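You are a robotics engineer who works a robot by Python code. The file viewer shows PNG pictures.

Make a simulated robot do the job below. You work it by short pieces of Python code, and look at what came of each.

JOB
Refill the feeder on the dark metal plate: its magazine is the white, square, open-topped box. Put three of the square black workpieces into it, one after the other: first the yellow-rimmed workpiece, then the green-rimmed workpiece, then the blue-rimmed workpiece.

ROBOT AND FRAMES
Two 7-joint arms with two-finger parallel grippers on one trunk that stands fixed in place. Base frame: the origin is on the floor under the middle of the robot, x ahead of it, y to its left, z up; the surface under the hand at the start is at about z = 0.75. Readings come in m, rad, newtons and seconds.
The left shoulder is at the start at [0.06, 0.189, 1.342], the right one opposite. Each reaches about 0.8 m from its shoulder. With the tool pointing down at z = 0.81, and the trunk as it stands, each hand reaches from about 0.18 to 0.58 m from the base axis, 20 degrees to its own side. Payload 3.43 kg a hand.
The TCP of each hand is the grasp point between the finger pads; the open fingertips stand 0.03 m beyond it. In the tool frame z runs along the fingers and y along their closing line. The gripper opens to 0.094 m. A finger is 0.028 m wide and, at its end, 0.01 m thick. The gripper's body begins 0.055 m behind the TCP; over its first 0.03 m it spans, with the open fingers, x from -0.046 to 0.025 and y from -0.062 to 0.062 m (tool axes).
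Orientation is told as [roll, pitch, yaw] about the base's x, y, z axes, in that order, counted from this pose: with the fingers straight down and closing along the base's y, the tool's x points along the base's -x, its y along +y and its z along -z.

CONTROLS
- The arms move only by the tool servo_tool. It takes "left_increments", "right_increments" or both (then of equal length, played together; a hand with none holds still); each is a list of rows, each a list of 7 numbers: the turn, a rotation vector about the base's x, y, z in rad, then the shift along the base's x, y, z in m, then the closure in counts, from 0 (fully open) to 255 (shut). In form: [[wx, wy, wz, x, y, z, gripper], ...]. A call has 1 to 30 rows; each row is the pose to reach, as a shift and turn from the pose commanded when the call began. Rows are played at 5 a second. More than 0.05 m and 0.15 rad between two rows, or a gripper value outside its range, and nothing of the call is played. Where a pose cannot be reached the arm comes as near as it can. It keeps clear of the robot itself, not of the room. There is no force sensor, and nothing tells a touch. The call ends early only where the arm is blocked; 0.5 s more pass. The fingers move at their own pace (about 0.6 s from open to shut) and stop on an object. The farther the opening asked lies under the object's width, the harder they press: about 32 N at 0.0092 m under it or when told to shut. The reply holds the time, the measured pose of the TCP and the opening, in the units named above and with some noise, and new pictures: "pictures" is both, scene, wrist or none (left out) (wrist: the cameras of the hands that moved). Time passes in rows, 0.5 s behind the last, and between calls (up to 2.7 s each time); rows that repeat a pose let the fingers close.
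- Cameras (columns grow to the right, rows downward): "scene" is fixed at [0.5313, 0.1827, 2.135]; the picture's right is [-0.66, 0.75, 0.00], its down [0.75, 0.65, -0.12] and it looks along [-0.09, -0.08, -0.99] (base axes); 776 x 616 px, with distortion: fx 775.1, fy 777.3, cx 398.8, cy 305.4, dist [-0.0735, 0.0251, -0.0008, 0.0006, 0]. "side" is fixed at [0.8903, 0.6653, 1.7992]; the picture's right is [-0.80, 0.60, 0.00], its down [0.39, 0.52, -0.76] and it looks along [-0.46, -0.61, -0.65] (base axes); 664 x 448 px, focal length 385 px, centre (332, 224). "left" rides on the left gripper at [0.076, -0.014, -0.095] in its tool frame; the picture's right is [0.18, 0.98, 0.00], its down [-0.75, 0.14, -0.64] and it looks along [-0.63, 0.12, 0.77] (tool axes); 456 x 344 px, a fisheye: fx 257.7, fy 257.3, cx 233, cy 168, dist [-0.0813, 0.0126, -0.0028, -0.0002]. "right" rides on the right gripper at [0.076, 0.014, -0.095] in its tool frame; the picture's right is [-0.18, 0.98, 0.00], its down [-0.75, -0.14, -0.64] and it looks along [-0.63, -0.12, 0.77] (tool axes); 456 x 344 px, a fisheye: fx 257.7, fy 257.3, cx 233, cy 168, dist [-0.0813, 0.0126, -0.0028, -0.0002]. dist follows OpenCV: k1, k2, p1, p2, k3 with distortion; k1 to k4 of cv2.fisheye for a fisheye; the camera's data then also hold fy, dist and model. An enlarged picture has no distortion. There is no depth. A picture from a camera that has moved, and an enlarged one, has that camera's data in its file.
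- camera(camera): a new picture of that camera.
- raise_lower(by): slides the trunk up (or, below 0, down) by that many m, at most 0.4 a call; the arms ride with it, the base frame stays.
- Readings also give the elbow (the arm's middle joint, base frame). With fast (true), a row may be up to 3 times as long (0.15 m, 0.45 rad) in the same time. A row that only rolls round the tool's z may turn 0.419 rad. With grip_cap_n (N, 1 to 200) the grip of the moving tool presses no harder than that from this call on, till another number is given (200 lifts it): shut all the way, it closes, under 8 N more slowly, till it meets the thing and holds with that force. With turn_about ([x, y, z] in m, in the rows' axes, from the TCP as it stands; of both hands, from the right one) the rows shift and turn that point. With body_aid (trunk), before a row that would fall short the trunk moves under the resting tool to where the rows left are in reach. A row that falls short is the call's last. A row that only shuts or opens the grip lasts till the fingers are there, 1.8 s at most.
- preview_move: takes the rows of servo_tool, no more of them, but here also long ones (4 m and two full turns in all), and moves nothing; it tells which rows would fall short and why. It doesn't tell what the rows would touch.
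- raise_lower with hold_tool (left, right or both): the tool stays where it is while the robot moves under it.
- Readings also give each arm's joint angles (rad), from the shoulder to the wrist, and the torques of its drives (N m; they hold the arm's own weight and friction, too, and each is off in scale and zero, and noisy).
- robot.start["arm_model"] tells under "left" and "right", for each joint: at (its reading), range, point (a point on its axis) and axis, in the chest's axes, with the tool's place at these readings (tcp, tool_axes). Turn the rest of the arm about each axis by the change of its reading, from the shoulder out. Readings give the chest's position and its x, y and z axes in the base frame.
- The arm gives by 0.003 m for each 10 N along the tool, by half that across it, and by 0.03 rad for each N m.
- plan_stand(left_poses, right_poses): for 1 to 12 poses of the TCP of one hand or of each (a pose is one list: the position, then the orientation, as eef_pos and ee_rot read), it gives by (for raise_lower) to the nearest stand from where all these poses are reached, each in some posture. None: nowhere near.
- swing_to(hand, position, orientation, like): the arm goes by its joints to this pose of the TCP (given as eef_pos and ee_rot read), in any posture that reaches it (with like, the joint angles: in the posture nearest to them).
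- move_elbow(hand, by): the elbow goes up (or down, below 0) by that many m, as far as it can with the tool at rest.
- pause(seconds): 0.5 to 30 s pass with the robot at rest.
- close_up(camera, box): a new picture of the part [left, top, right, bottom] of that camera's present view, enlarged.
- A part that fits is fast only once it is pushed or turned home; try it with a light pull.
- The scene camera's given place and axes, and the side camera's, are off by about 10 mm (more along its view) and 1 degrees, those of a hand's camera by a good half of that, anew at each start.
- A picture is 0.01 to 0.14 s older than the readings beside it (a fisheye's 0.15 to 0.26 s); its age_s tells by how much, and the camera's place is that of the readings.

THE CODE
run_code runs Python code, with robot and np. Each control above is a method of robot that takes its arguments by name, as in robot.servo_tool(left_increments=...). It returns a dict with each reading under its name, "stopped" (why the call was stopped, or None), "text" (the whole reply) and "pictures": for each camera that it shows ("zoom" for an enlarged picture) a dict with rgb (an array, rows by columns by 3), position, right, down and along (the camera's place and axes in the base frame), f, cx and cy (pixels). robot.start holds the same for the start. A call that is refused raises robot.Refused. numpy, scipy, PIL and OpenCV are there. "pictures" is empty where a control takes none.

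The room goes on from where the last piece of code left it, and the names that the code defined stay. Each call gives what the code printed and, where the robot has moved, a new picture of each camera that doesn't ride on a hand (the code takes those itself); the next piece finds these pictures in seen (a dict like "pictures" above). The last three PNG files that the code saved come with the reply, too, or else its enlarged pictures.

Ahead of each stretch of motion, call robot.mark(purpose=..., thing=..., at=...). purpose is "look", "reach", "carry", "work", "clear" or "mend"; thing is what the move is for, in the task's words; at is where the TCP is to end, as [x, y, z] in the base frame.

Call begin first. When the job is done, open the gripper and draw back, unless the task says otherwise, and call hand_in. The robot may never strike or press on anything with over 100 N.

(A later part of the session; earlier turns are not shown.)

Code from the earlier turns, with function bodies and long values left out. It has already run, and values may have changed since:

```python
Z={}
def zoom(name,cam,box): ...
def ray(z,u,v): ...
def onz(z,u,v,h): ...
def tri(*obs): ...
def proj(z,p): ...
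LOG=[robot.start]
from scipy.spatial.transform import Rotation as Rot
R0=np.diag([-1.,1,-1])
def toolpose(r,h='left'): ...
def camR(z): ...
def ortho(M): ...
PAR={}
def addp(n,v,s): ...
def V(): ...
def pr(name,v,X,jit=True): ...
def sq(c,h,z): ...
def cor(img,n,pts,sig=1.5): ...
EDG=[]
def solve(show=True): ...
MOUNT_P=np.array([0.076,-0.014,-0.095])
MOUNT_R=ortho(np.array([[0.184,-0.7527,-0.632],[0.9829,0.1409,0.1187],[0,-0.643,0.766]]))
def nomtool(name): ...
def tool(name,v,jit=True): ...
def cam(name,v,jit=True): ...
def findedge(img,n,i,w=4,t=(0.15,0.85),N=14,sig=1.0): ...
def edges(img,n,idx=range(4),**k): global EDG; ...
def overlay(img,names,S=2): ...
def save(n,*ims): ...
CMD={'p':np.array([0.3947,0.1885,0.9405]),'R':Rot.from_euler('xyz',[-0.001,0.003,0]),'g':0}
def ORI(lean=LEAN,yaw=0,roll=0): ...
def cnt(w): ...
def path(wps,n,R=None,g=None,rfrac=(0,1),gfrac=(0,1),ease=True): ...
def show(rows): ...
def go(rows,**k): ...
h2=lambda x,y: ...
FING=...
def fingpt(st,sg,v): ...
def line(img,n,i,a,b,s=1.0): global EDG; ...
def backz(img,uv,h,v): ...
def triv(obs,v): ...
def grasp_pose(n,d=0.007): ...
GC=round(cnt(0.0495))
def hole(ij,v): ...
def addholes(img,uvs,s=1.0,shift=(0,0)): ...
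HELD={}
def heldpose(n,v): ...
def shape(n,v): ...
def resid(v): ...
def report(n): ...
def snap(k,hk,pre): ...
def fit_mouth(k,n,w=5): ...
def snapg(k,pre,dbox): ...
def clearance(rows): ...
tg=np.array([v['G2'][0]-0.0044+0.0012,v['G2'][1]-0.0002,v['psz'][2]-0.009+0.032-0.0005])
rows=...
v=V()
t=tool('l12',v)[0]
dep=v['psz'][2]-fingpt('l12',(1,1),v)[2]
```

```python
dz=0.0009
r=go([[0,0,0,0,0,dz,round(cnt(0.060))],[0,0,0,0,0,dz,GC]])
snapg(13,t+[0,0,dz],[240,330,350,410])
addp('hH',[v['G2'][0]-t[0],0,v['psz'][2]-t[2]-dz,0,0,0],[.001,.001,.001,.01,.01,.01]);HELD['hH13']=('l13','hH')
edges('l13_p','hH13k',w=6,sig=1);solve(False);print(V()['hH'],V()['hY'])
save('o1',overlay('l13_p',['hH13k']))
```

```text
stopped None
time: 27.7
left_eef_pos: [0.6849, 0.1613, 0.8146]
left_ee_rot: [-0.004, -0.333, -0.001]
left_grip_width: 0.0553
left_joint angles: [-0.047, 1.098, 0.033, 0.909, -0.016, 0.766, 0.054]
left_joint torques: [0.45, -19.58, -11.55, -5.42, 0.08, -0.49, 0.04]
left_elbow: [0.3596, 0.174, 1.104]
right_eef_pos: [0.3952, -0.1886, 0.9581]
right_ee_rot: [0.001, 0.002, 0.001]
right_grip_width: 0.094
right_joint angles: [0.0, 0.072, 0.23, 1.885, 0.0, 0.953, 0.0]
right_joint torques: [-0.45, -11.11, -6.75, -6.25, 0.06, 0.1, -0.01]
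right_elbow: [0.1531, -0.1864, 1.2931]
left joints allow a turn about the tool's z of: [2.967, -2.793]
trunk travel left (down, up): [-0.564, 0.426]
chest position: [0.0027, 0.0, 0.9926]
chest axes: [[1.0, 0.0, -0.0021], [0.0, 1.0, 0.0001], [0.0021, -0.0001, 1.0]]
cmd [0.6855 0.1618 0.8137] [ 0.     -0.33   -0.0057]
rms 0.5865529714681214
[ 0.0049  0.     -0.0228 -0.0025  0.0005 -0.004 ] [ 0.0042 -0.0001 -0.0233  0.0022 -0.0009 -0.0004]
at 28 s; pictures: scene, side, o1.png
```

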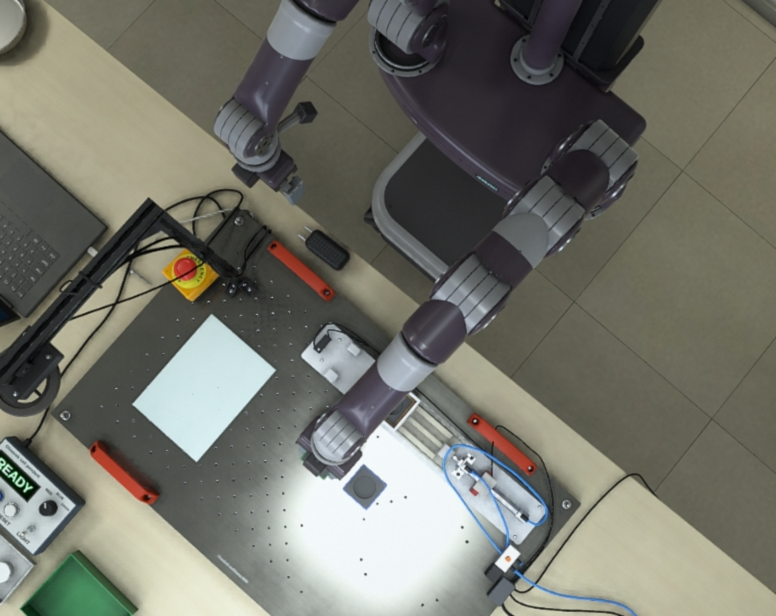

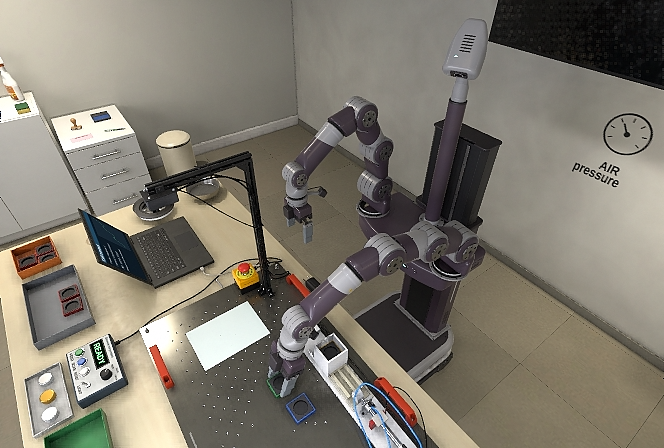

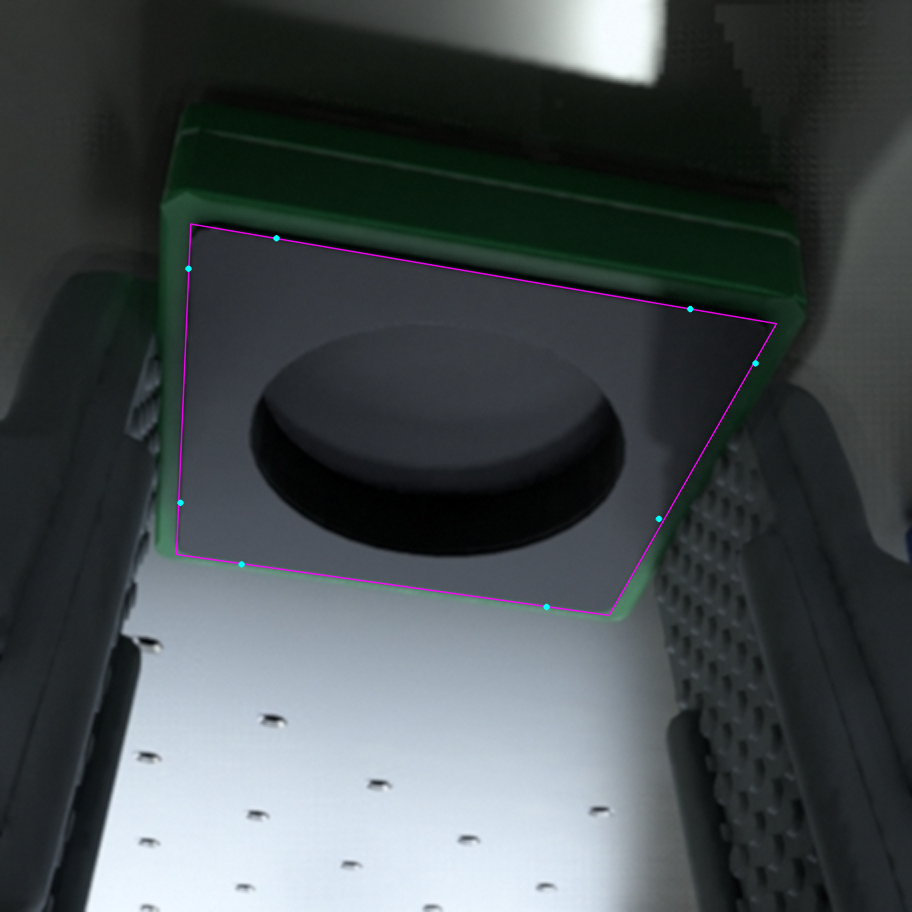

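```python
rel=np.array([0.5374,0.1911,0.8952]);hover=np.array([rel[0],rel[1],0.9012])
robot.mark(purpose='carry',thing='green-rimmed workpiece',at=[float(x) for x in rel])
rows=path([[0.682,0.162,0.838],[0.655,0.168,0.885],[0.610,0.178,0.912],[0.560,0.188,0.915],hover],13,R=ORI(yaw=0.004))
show(rows);clearance(rows)
if 'every row' in robot.preview_move(left_increments=rows)['text']:
    r=go(rows)
    n=snap(14,'hH',CMD['p']+[-0.0010,0.0001,0.001])
    save('o1',overlay('l14_m',[n+'k','mi']));save('o2',overlay('s14_m',[n+'k','mi']))
```

```text
[0.6853 0.1618 0.8174] [0.     0.     0.0002] 121.0
[0.6841 0.1619 0.8273] [0.     0.     0.0006] 121.0
[0.6811 0.1621 0.8417] [0.     0.     0.0013] 121.0
[0.6736 0.1636 0.8596] [0.     0.     0.0022] 121.0
[0.661  0.1666 0.8782] [0.     0.     0.0032] 121.0
[0.6451 0.1702 0.8941] [0.     0.     0.0043] 121.0
[0.624  0.175  0.9078] [0.     0.     0.0054] 121.0
[0.6021 0.1797 0.9128] [0.     0.     0.0065] 121.0
[0.5802 0.1843 0.9144] [0.     0.     0.0075] 121.0
[0.5616 0.1877 0.915 ] [0.     0.     0.0084] 121.0
[0.5484 0.1897 0.9105] [0.     0.     0.0091] 121.0
[0.5403 0.1908 0.9038] [0.     0.     0.0095] 121.0
[0.5374 0.1911 0.9012] [0.     0.     0.0097] 121.0
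max step 0.025547289449670944
every row is in reach
clearance cam/finger/body (mm)
 [[  9.  19.  33.  51.  70.  86. 100. 106. 113. 120. 123. 122. 122.]
 [ 81.  80.  80.  79.  73.  63.  47.  29.  19.  20.  15.   8.   6.]
 [ 65.  68.  69.  70.  75.  81.  90.  94.  96.  96.  92.  86.  83.]]
stopped None
time: 30.5
left_eef_pos: [0.5376, 0.1909, 0.9004]
left_ee_rot: [0.001, -0.334, 0.006]
left_grip_width: 0.0553
left_joint angles: [0.003, 0.387, 0.244, 1.66, -0.003, 0.515, 0.005]
left_joint torques: [-0.35, -12.49, -9.93, -5.3, 0.05, -0.39, 0.05]
left_elbow: [0.2422, 0.1874, 1.2485]
right_eef_pos: [0.3952, -0.1885, 0.9581]
right_ee_rot: [0.001, 0.002, 0.001]
right_grip_width: 0.094
right_joint angles: [0.0, 0.075, 0.23, 1.883, 0.0, 0.955, 0.0]
right_joint torques: [-0.71, -11.67, -6.58, -6.27, 0.05, 0.11, 0.03]
right_elbow: [0.1509, -0.1859, 1.2923]
left joints allow a turn about the tool's z of: [2.967, -2.967]
trunk travel left (down, up): [-0.564, 0.426]
chest position: [0.0023, 0.0003, 0.9927]
chest axes: [[1.0, 0.0, -0.0015], [0.0, 1.0, -0.0001], [0.0015, 0.0001, 1.0]]
cmd [0.5374 0.1911 0.9012] [ 0.    -0.33   0.004]
at 31 s; pictures: scene, side, o1.png, o2.png
```

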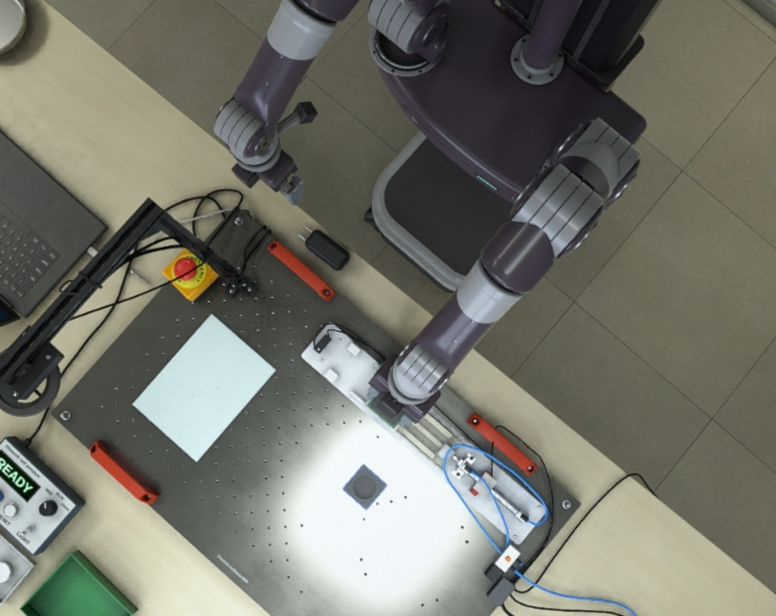

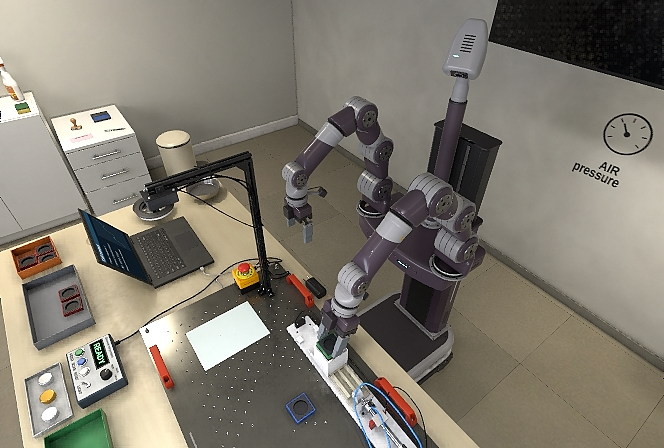

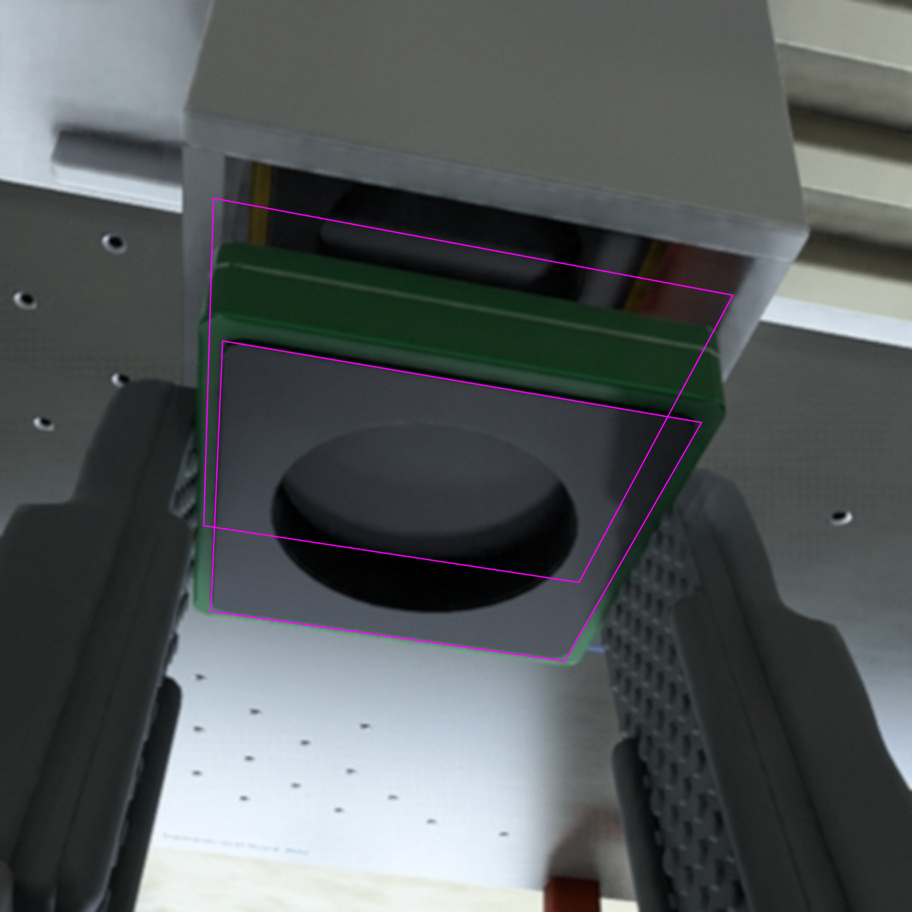

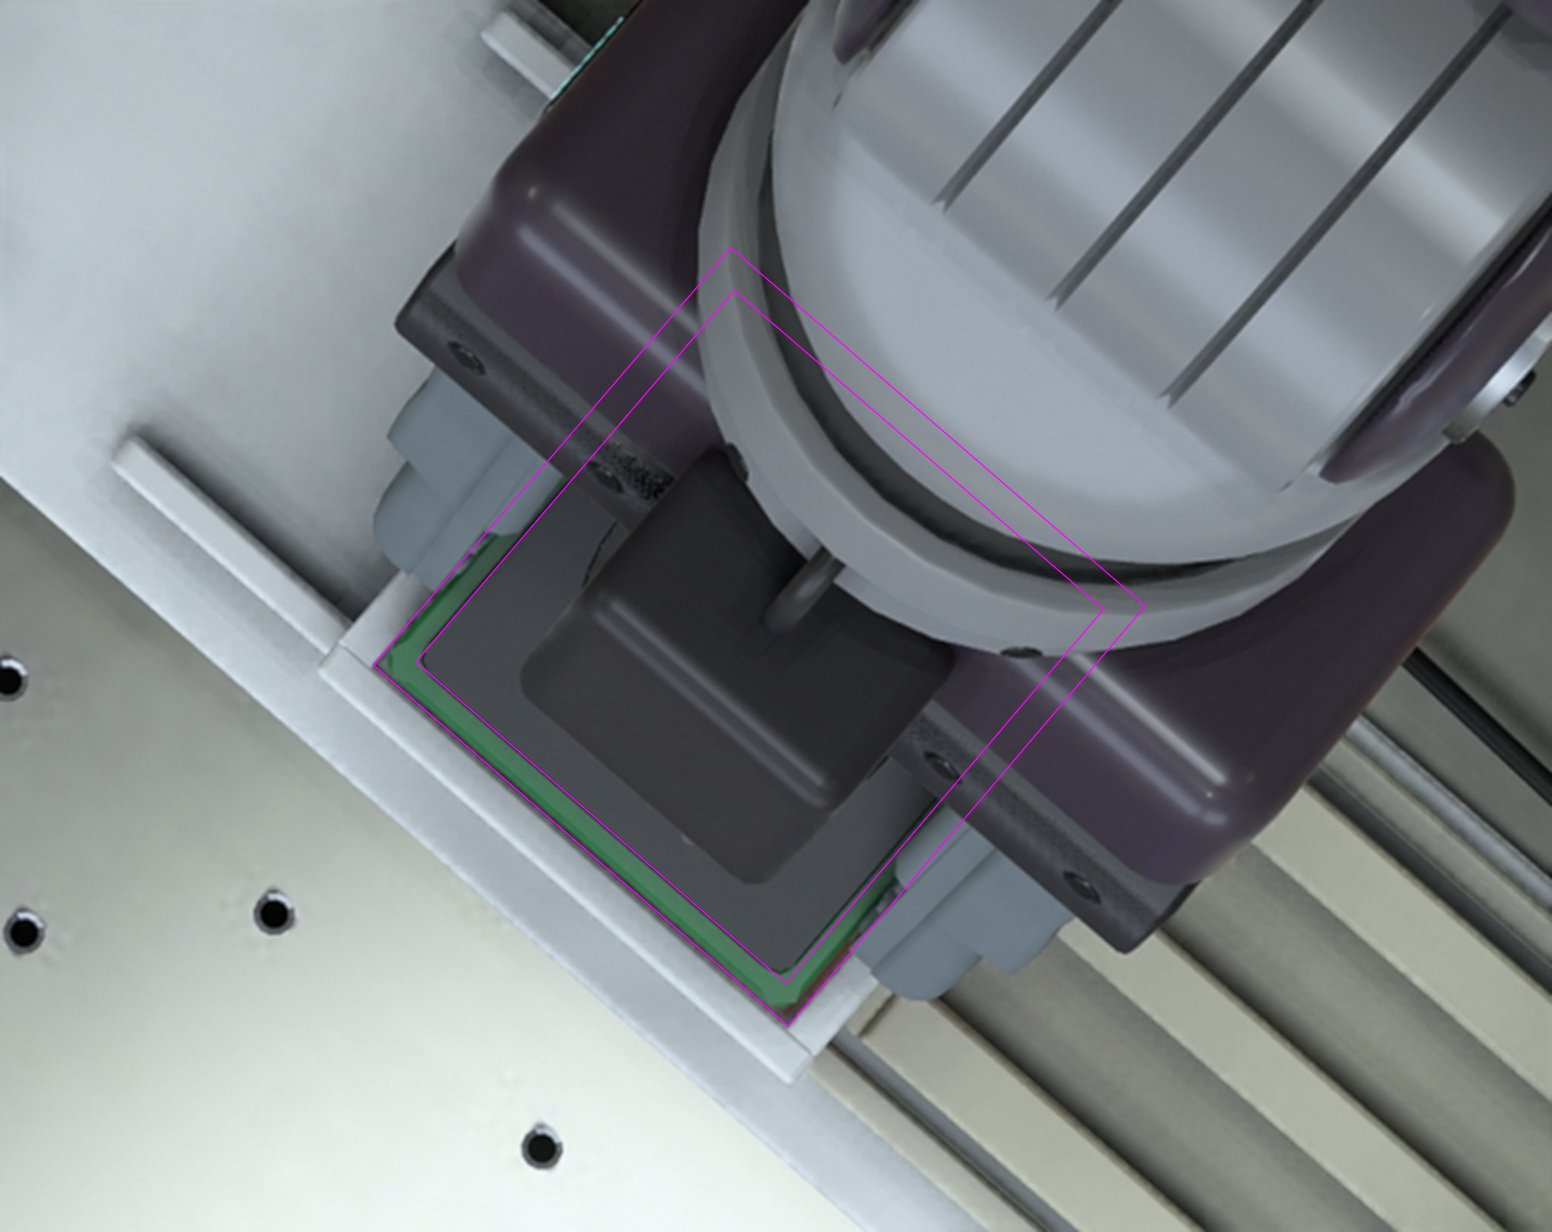

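```python
old=Z['l14_m']
for nm,c,b in (('l14_m','left',[150,60,330,200]),('d14_m','side',[295,315,375,380]),('s14_m','scene',[343,362,443,442])):
    Z[nm]=robot.close_up(camera=c,box=b)['pictures']['zoom'];print(nm,Z[nm].get('age_s'),Z[nm]['position'])
print(old.get('age_s'),old['position'],[ (k,Z[k].get('age_s')) for k in('l4_m','l5_m','l6_m','l10_m')])
save('o1',overlay('l14_m',['hH14k','mi']));save('o2',overlay('d14_m',['hH14k','mi']))
```

```text
l14_m 0.237 [0.4341 0.1779 0.9656]
d14_m 0.107 [0.8903 0.6653 1.7992]
s14_m 0.089 [0.5313 0.1827 2.135 ]
0.237 [0.4341 0.1779 0.9656] [('l4_m', 0.243), ('l5_m', 0.243), ('l6_m', 0.242), ('l10_m', 0.24)]
at 31 s; pictures: o1.png, o2.png
```

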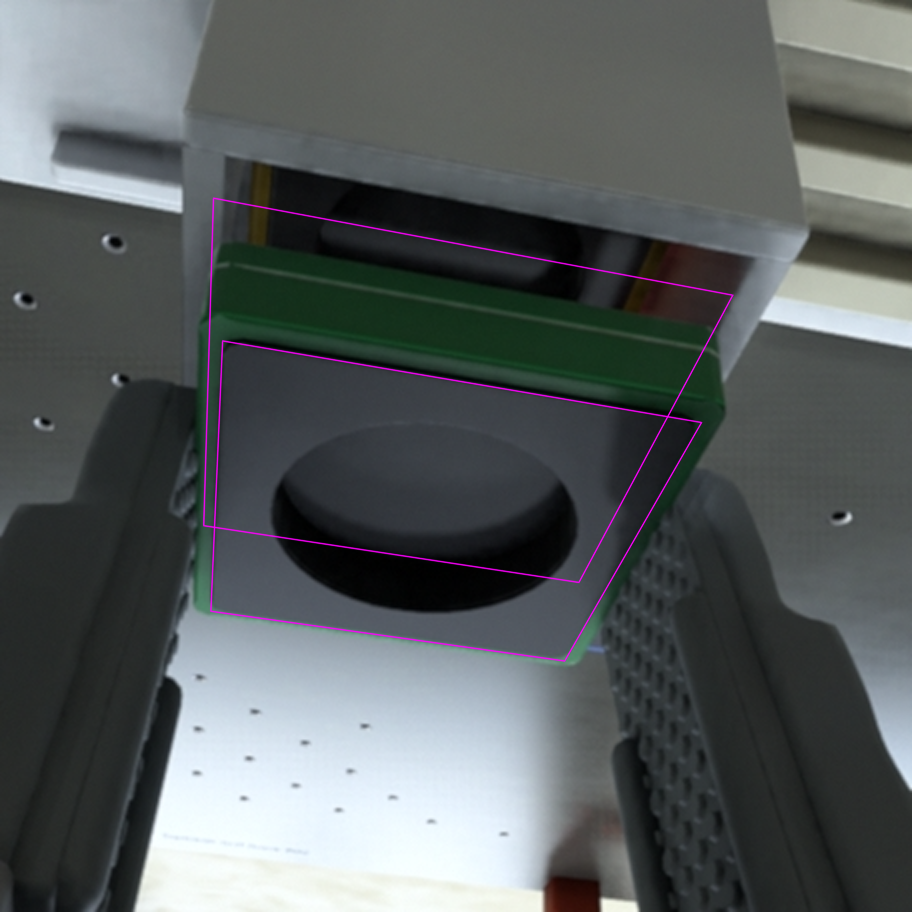

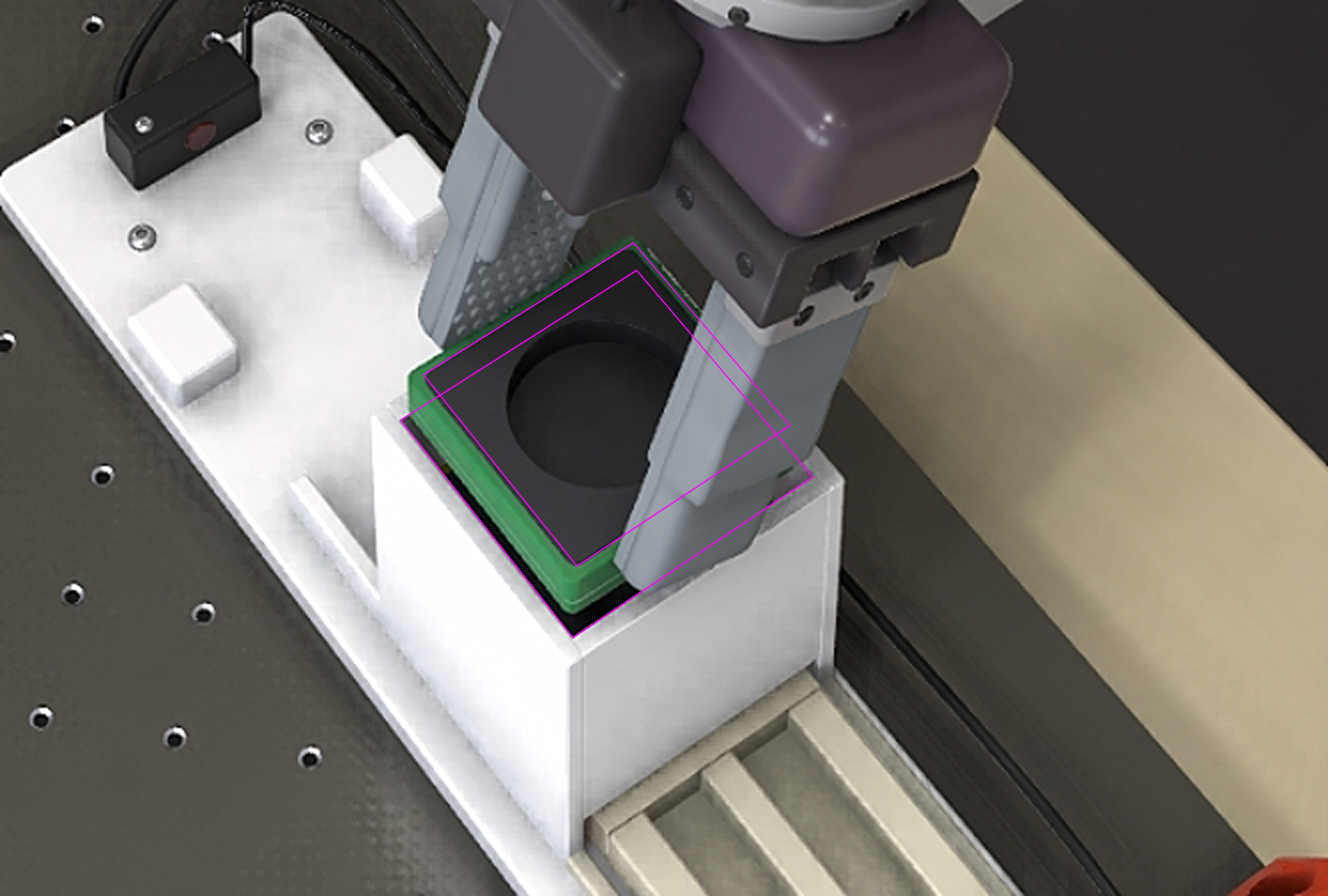

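```python
r=robot.pause(seconds=0.5);LOG.append(r);print(r['left_eef_pos'],r['left_ee_rot'],r['left_grip_width'])
n=snap(14,'hH',CMD['p']+[-0.0010,0.0001,0.001])
save('o1',overlay('l14_m',[n+'k','mi']));save('o2',overlay('s14_m',[n+'k','mi']))
```

```text
[0.5381, 0.1908, 0.9009] [0.001, -0.334, 0.006] 0.0553
at 31 s; pictures: scene, side, o1.png, o2.png
```

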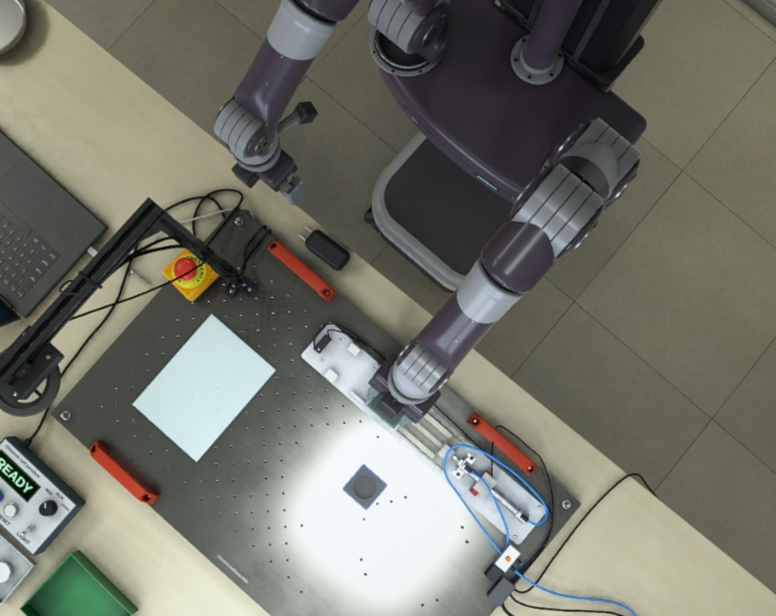

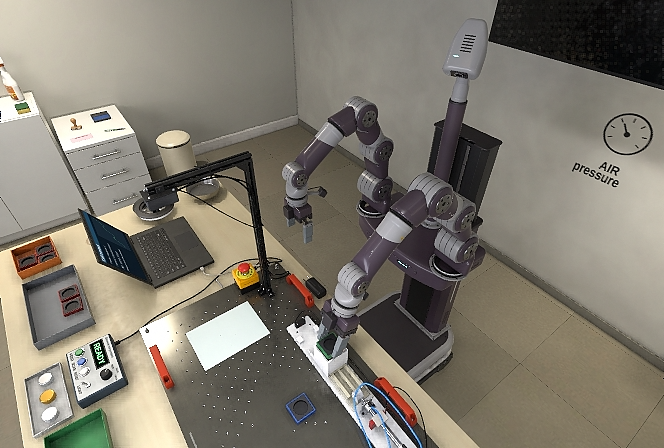

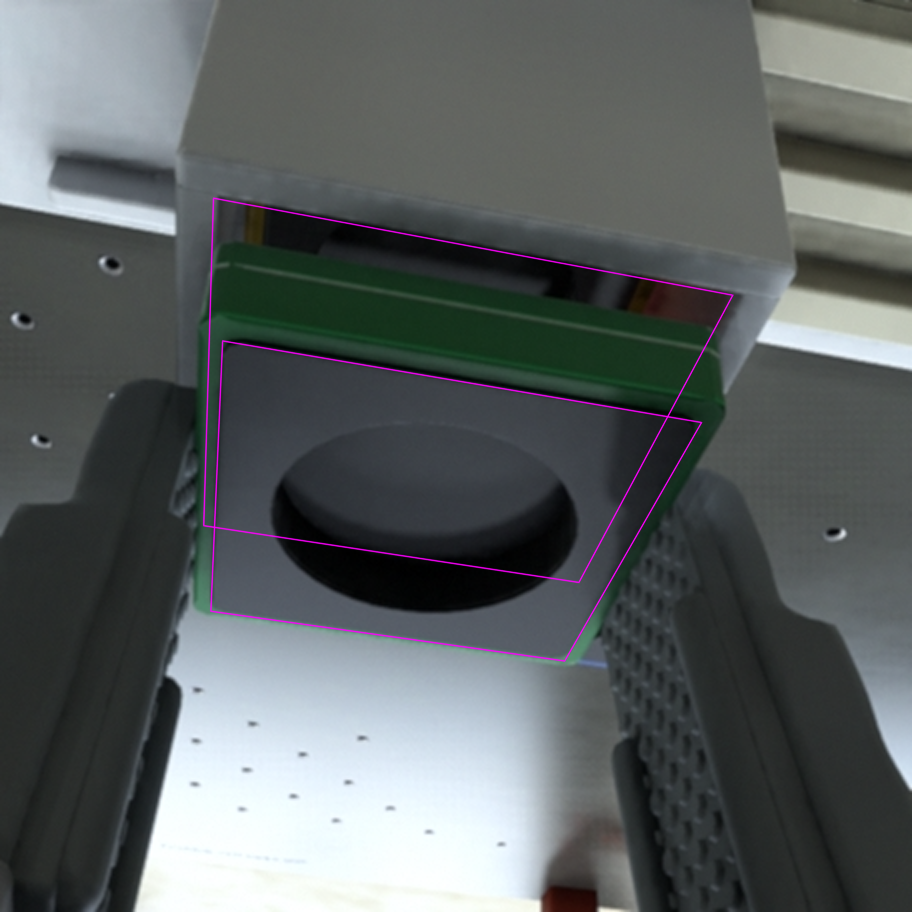

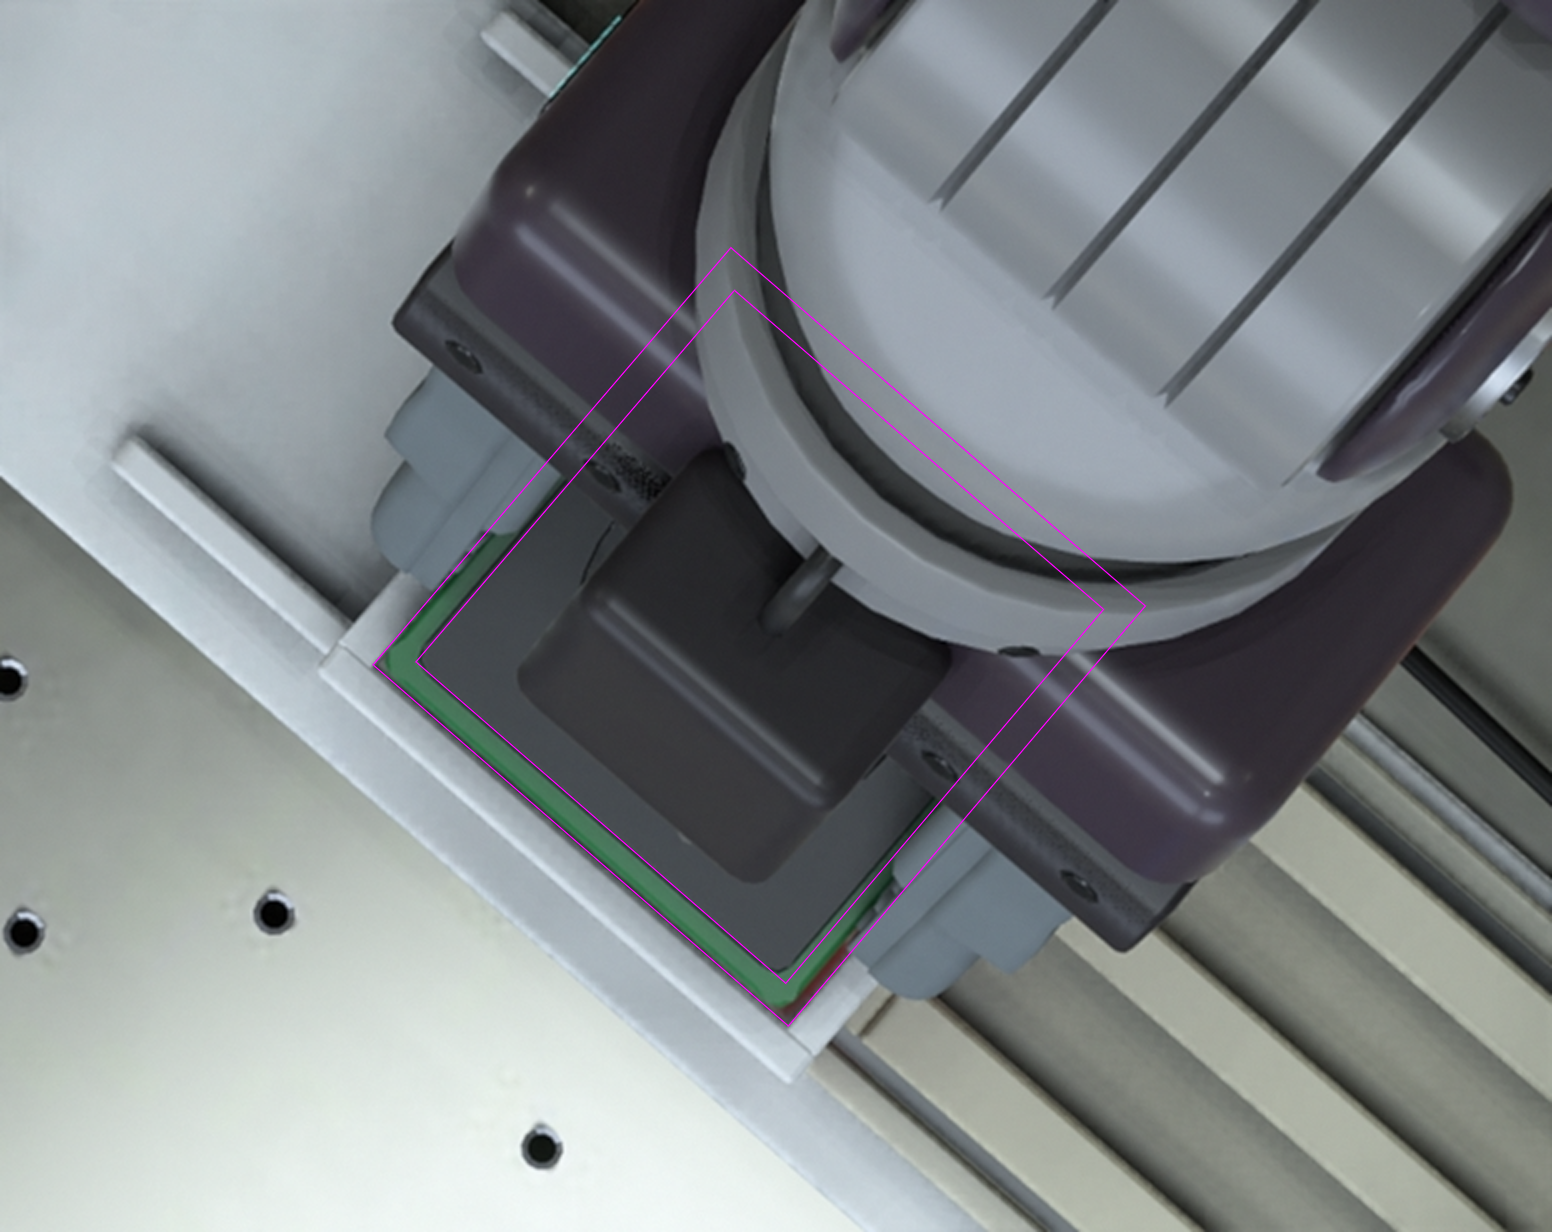

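```python
EDG=[x for x in EDG if x[0]!='l13_p']
PAR['hH'][0][:]=V()['hY']+[0.0003,0,0.0004,0,0,0]
addholes('l14_m',[h2(111,265),h2(22,321),h2(41,440)],0.7)
e=fit_mouth(14,'hH14')
v=V();print(v['hH'],v['hY']);fz=fingpt('l14',(1,1),v)[2]-v['mag'][3]
if max(abs(e[0]),abs(e[1]))<0.0015:
    act=tool('l14',v)[0];dl=np.array([-e[0],-e[1],-(fz-0.0012)]);print(dl)
    r=go(path([CMD['p']+dl*[1,1,0.35],CMD['p']+dl],4))
    n=snap(15,'hH',act+dl)
    save('o1',overlay('l15_m',[n+'k','mi']));save('o2',overlay('s15_m',[n+'k','mi']));save('o3',overlay('d15_m',[n+'k']))
```

```text
rms 0.5797138714350284
bottom centre - mouth (mm) [ 0.4497 -0.6119  3.6399] rot [-0.0006 -0.0026  0.0012] mag yaw 0.0019413001698387628
finger corners over rim [np.float64(7.12), np.float64(7.19)] actual-cmd [-0.1337 -0.5505  0.2323]
[ 0.0046  0.0002 -0.0228 -0.0019  0.001  -0.0051] [ 0.0043 -0.0001 -0.0234  0.0023 -0.0013 -0.0004]
[-0.0004  0.0006 -0.006 ]
stopped None
time: 32.1
left_eef_pos: [0.5354, 0.1923, 0.896]
left_ee_rot: [0.001, -0.334, 0.006]
left_grip_width: 0.0553
left_joint angles: [0.007, 0.389, 0.251, 1.665, 0.0, 0.497, -0.002]
left_joint torques: [0.45, -12.29, -9.76, -5.02, -0.08, -0.41, 0.05]
left_elbow: [0.2426, 0.1917, 1.2454]
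right_eef_pos: [0.3951, -0.1886, 0.9581]
right_ee_rot: [0.001, 0.002, 0.001]
right_grip_width: 0.094
right_joint angles: [0.0, 0.075, 0.23, 1.883, 0.0, 0.953, 0.0]
right_joint torques: [-0.76, -11.03, -6.66, -6.56, 0.07, 0.12, 0.01]
right_elbow: [0.1517, -0.1874, 1.2943]
left joints allow a turn about the tool's z of: [2.967, -2.967]
trunk travel left (down, up): [-0.565, 0.425]
chest position: [0.0022, 0.0002, 0.9927]
chest axes: [[1.0, 0.0, -0.0014], [0.0, 1.0, 0.0], [0.0014, 0.0, 1.0]]
cmd [0.537  0.1917 0.8952] [ 0.    -0.33   0.004]
at 32 s; pictures: scene, side, o1.png, o2.png, o3.png
```

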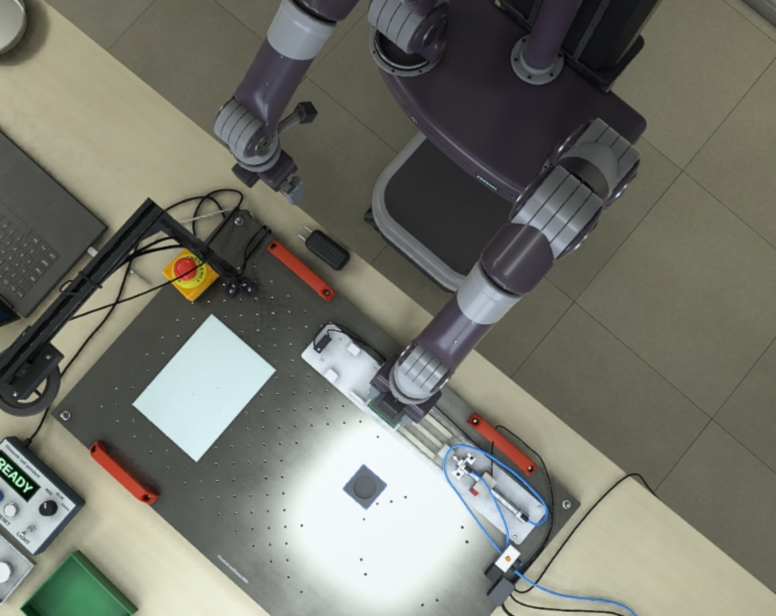

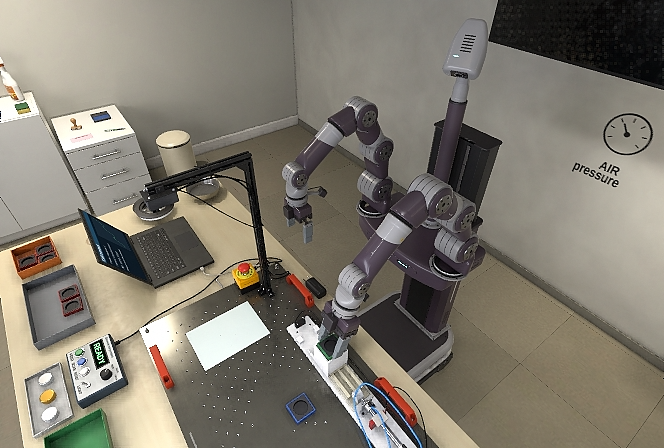

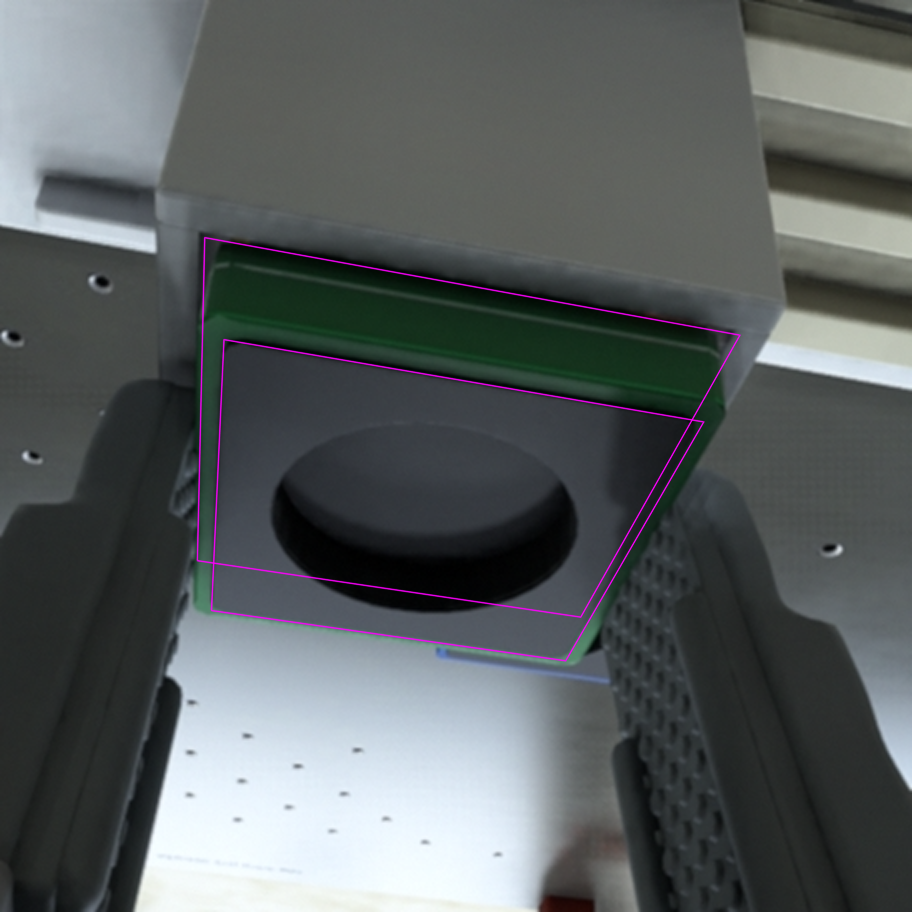

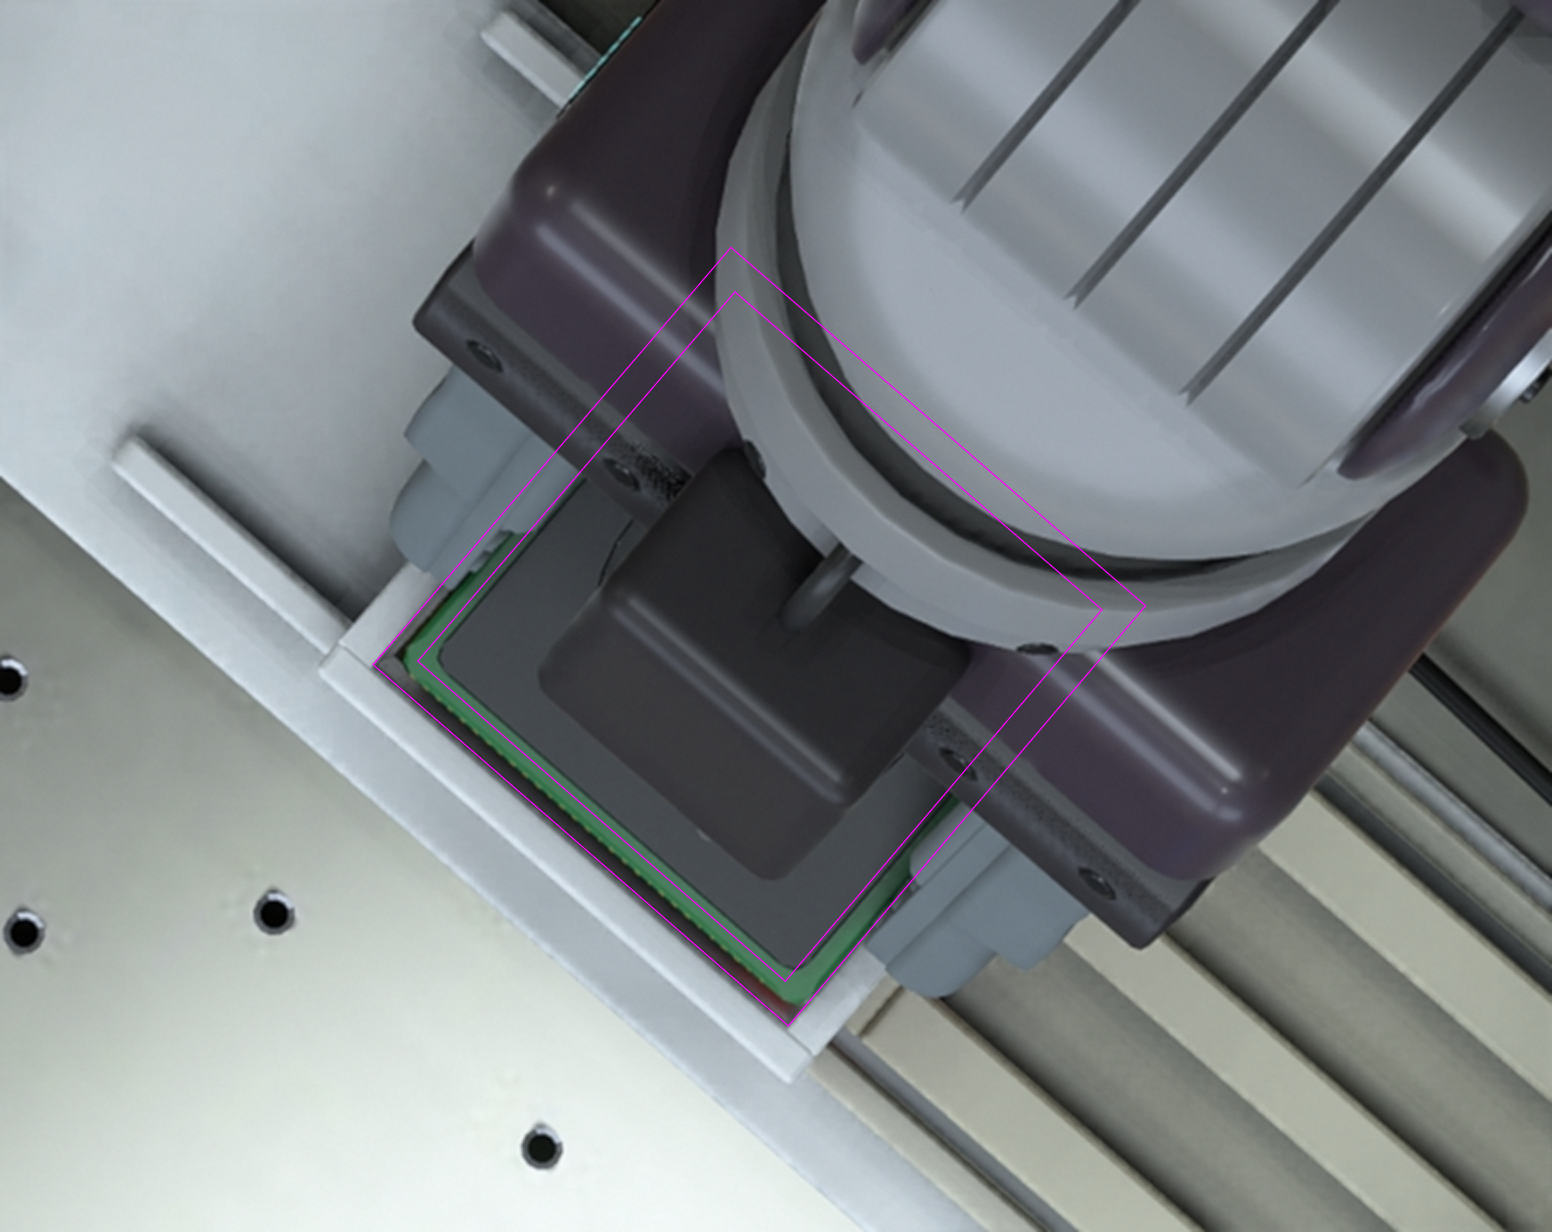

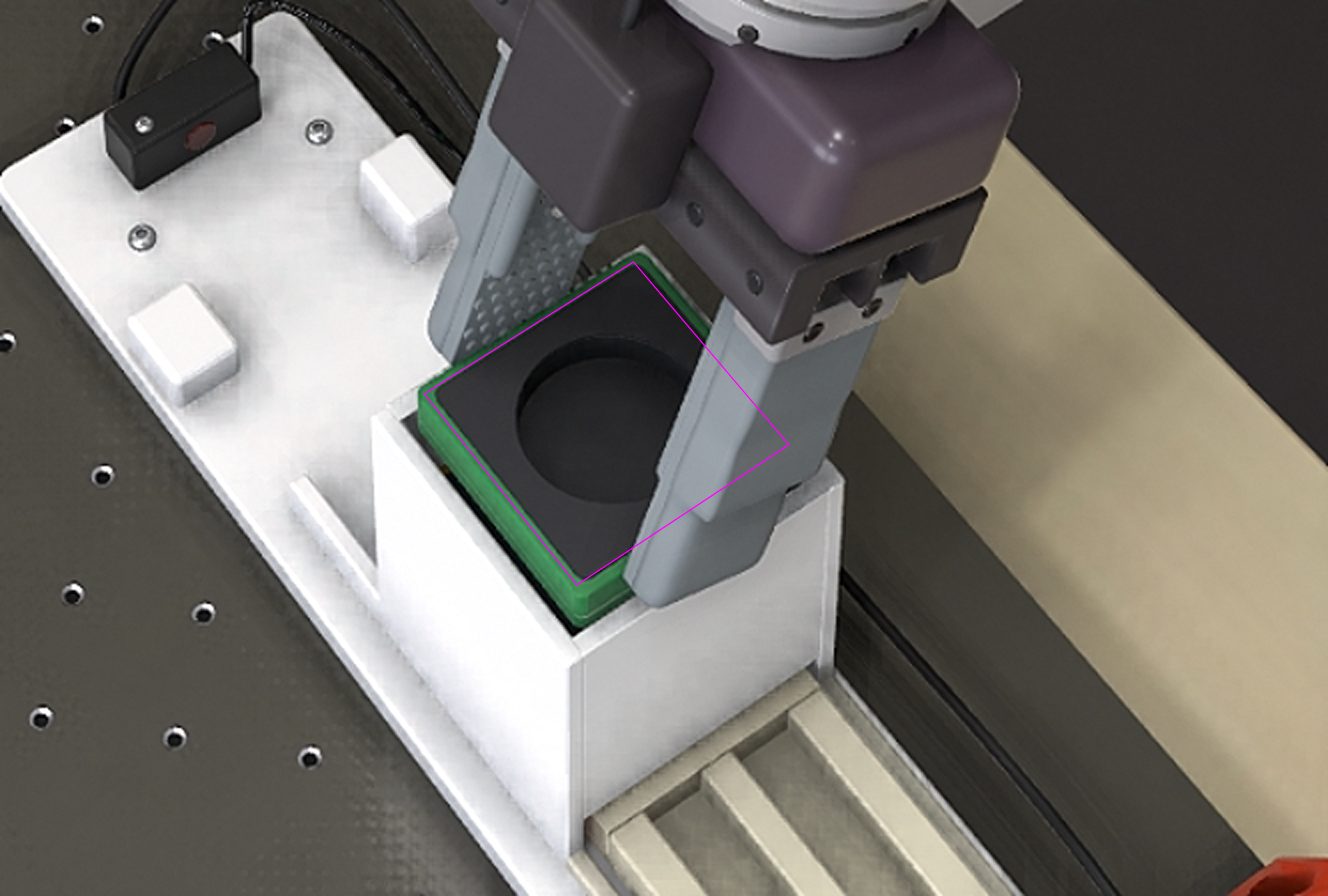

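```python
cor('s15_m','hH15k',[None,None,h2(798,974),h2(434,659)],2)
solve(False)
s='s15_m';n='hH15'
edges(s,n+'k',[2],w=4,sig=.5);edges(s,n+'k',[1],w=4,t=(.68,.92),sig=.5);edges(s,n+'k',[3],w=4,t=(.08,.32),sig=.5)
edges('d15_m',n+'k',[2,3],w=3,sig=.6);solve(False);e=report(n)
v=V();c,A=heldpose(n,v);print('gaps of the corners (mm)',1000*(v['magsz'][1]-np.abs(shape(n+'b',v)[:,:2]-v['mag'][:2])))
zoom('l15_z','left',[175,85,245,125]);zoom('l15_z2','left',[260,95,330,150]);zoom('s15_z','scene',[360,395,410,435])
```

```text
rms 0.5795085959326933
rms 0.5991852164831599
bottom centre - mouth (mm) [-0.8619  0.6212 -1.8431] rot [-0.0019 -0.003   0.0019] mag yaw 0.0019129427150129277
finger corners over rim [np.float64(1.66), np.float64(1.71)] actual-cmd [-1.0803  0.148   0.749 ]
gaps of the corners (mm) [[0.5321 1.9082]
 [0.4253 0.7729]
 [2.2559 0.6658]
 [2.1491 2.0153]]
l15_z 1573.9 379.1 632.7 (456, 456, 3)
l15_z2 1469.5 -155.4 509.9 (456, 456, 3)
s15_z 11665.8 596.3 -1341.1 (616, 776, 3)
at 32 s; pictures: l15_z.png, l15_z2.png, s15_z.png
```

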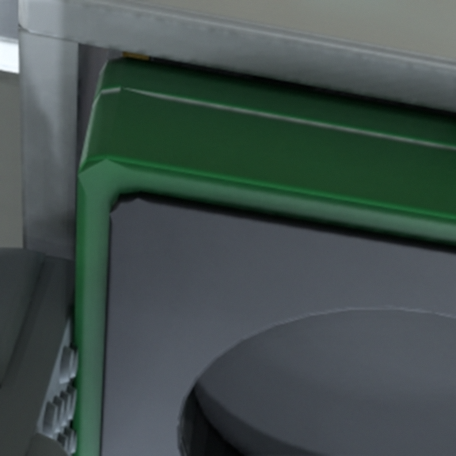

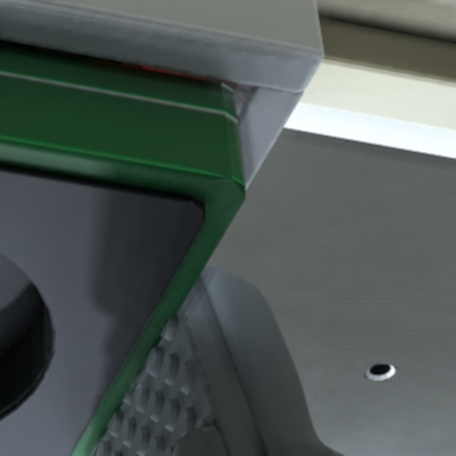

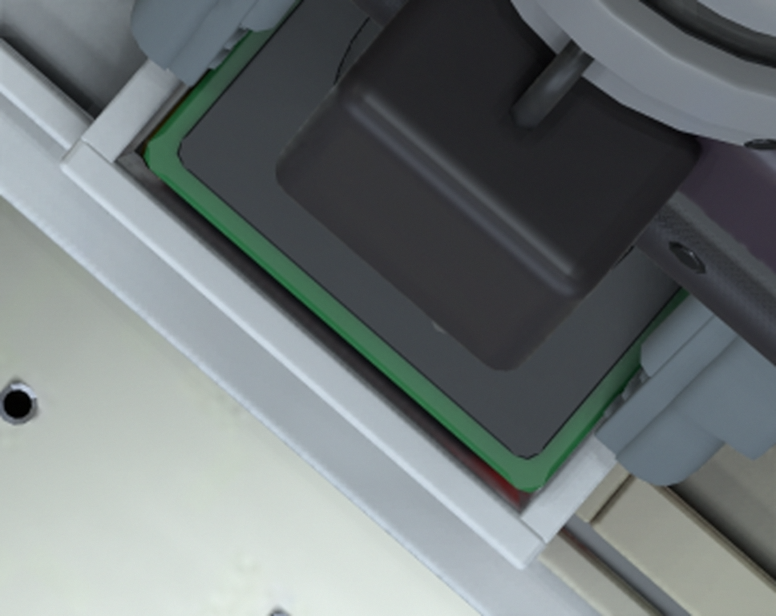

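```python
robot.mark(purpose='clear',thing='green-rimmed workpiece',at=[float(x) for x in CMD['p']])
r=go([[0,0,0,0,0,0,round(cnt(0.068))]])
zoom('l16_m','left',[150,60,330,200]);zoom('d16_m','side',[295,315,375,380]);zoom('s16_m','scene',[343,362,443,442])
```

```text
stopped None
time: 32.9
left_eef_pos: [0.5369, 0.1917, 0.8957]
left_ee_rot: [0.001, -0.334, 0.006]
left_grip_width: 0.0682
left_joint angles: [0.005, 0.391, 0.251, 1.663, -0.002, 0.501, 0.0]
left_joint torques: [0.12, -12.73, -9.66, -4.79, 0.06, -0.41, 0.04]
left_elbow: [0.2426, 0.1917, 1.2454]
right_eef_pos: [0.3952, -0.1885, 0.9581]
right_ee_rot: [0.001, 0.002, 0.001]
right_grip_width: 0.094
right_joint angles: [0.0, 0.075, 0.23, 1.883, 0.0, 0.953, 0.0]
right_joint torques: [-0.61, -11.19, -6.72, -6.46, 0.06, 0.12, 0.02]
right_elbow: [0.1554, -0.1871, 1.2937]
left joints allow a turn about the tool's z of: [2.967, -2.967]
trunk travel left (down, up): [-0.565, 0.425]
chest position: [0.0023, 0.0002, 0.9927]
chest axes: [[1.0, 0.0, -0.0015], [0.0, 1.0, 0.0], [0.0015, 0.0, 1.0]]
cmd [0.537  0.1917 0.8952] [ 0.    -0.33   0.004]
l16_m 568.2 207.8 328.3 (456, 456, 3)
d16_m 2654.0 311.3 -627.2 (448, 664, 3)
s16_m 5957.0 432.8 -434.4 (616, 776, 3)
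at 33 s; pictures: scene, side, l16_m.png, d16_m.png, s16_m.png
```

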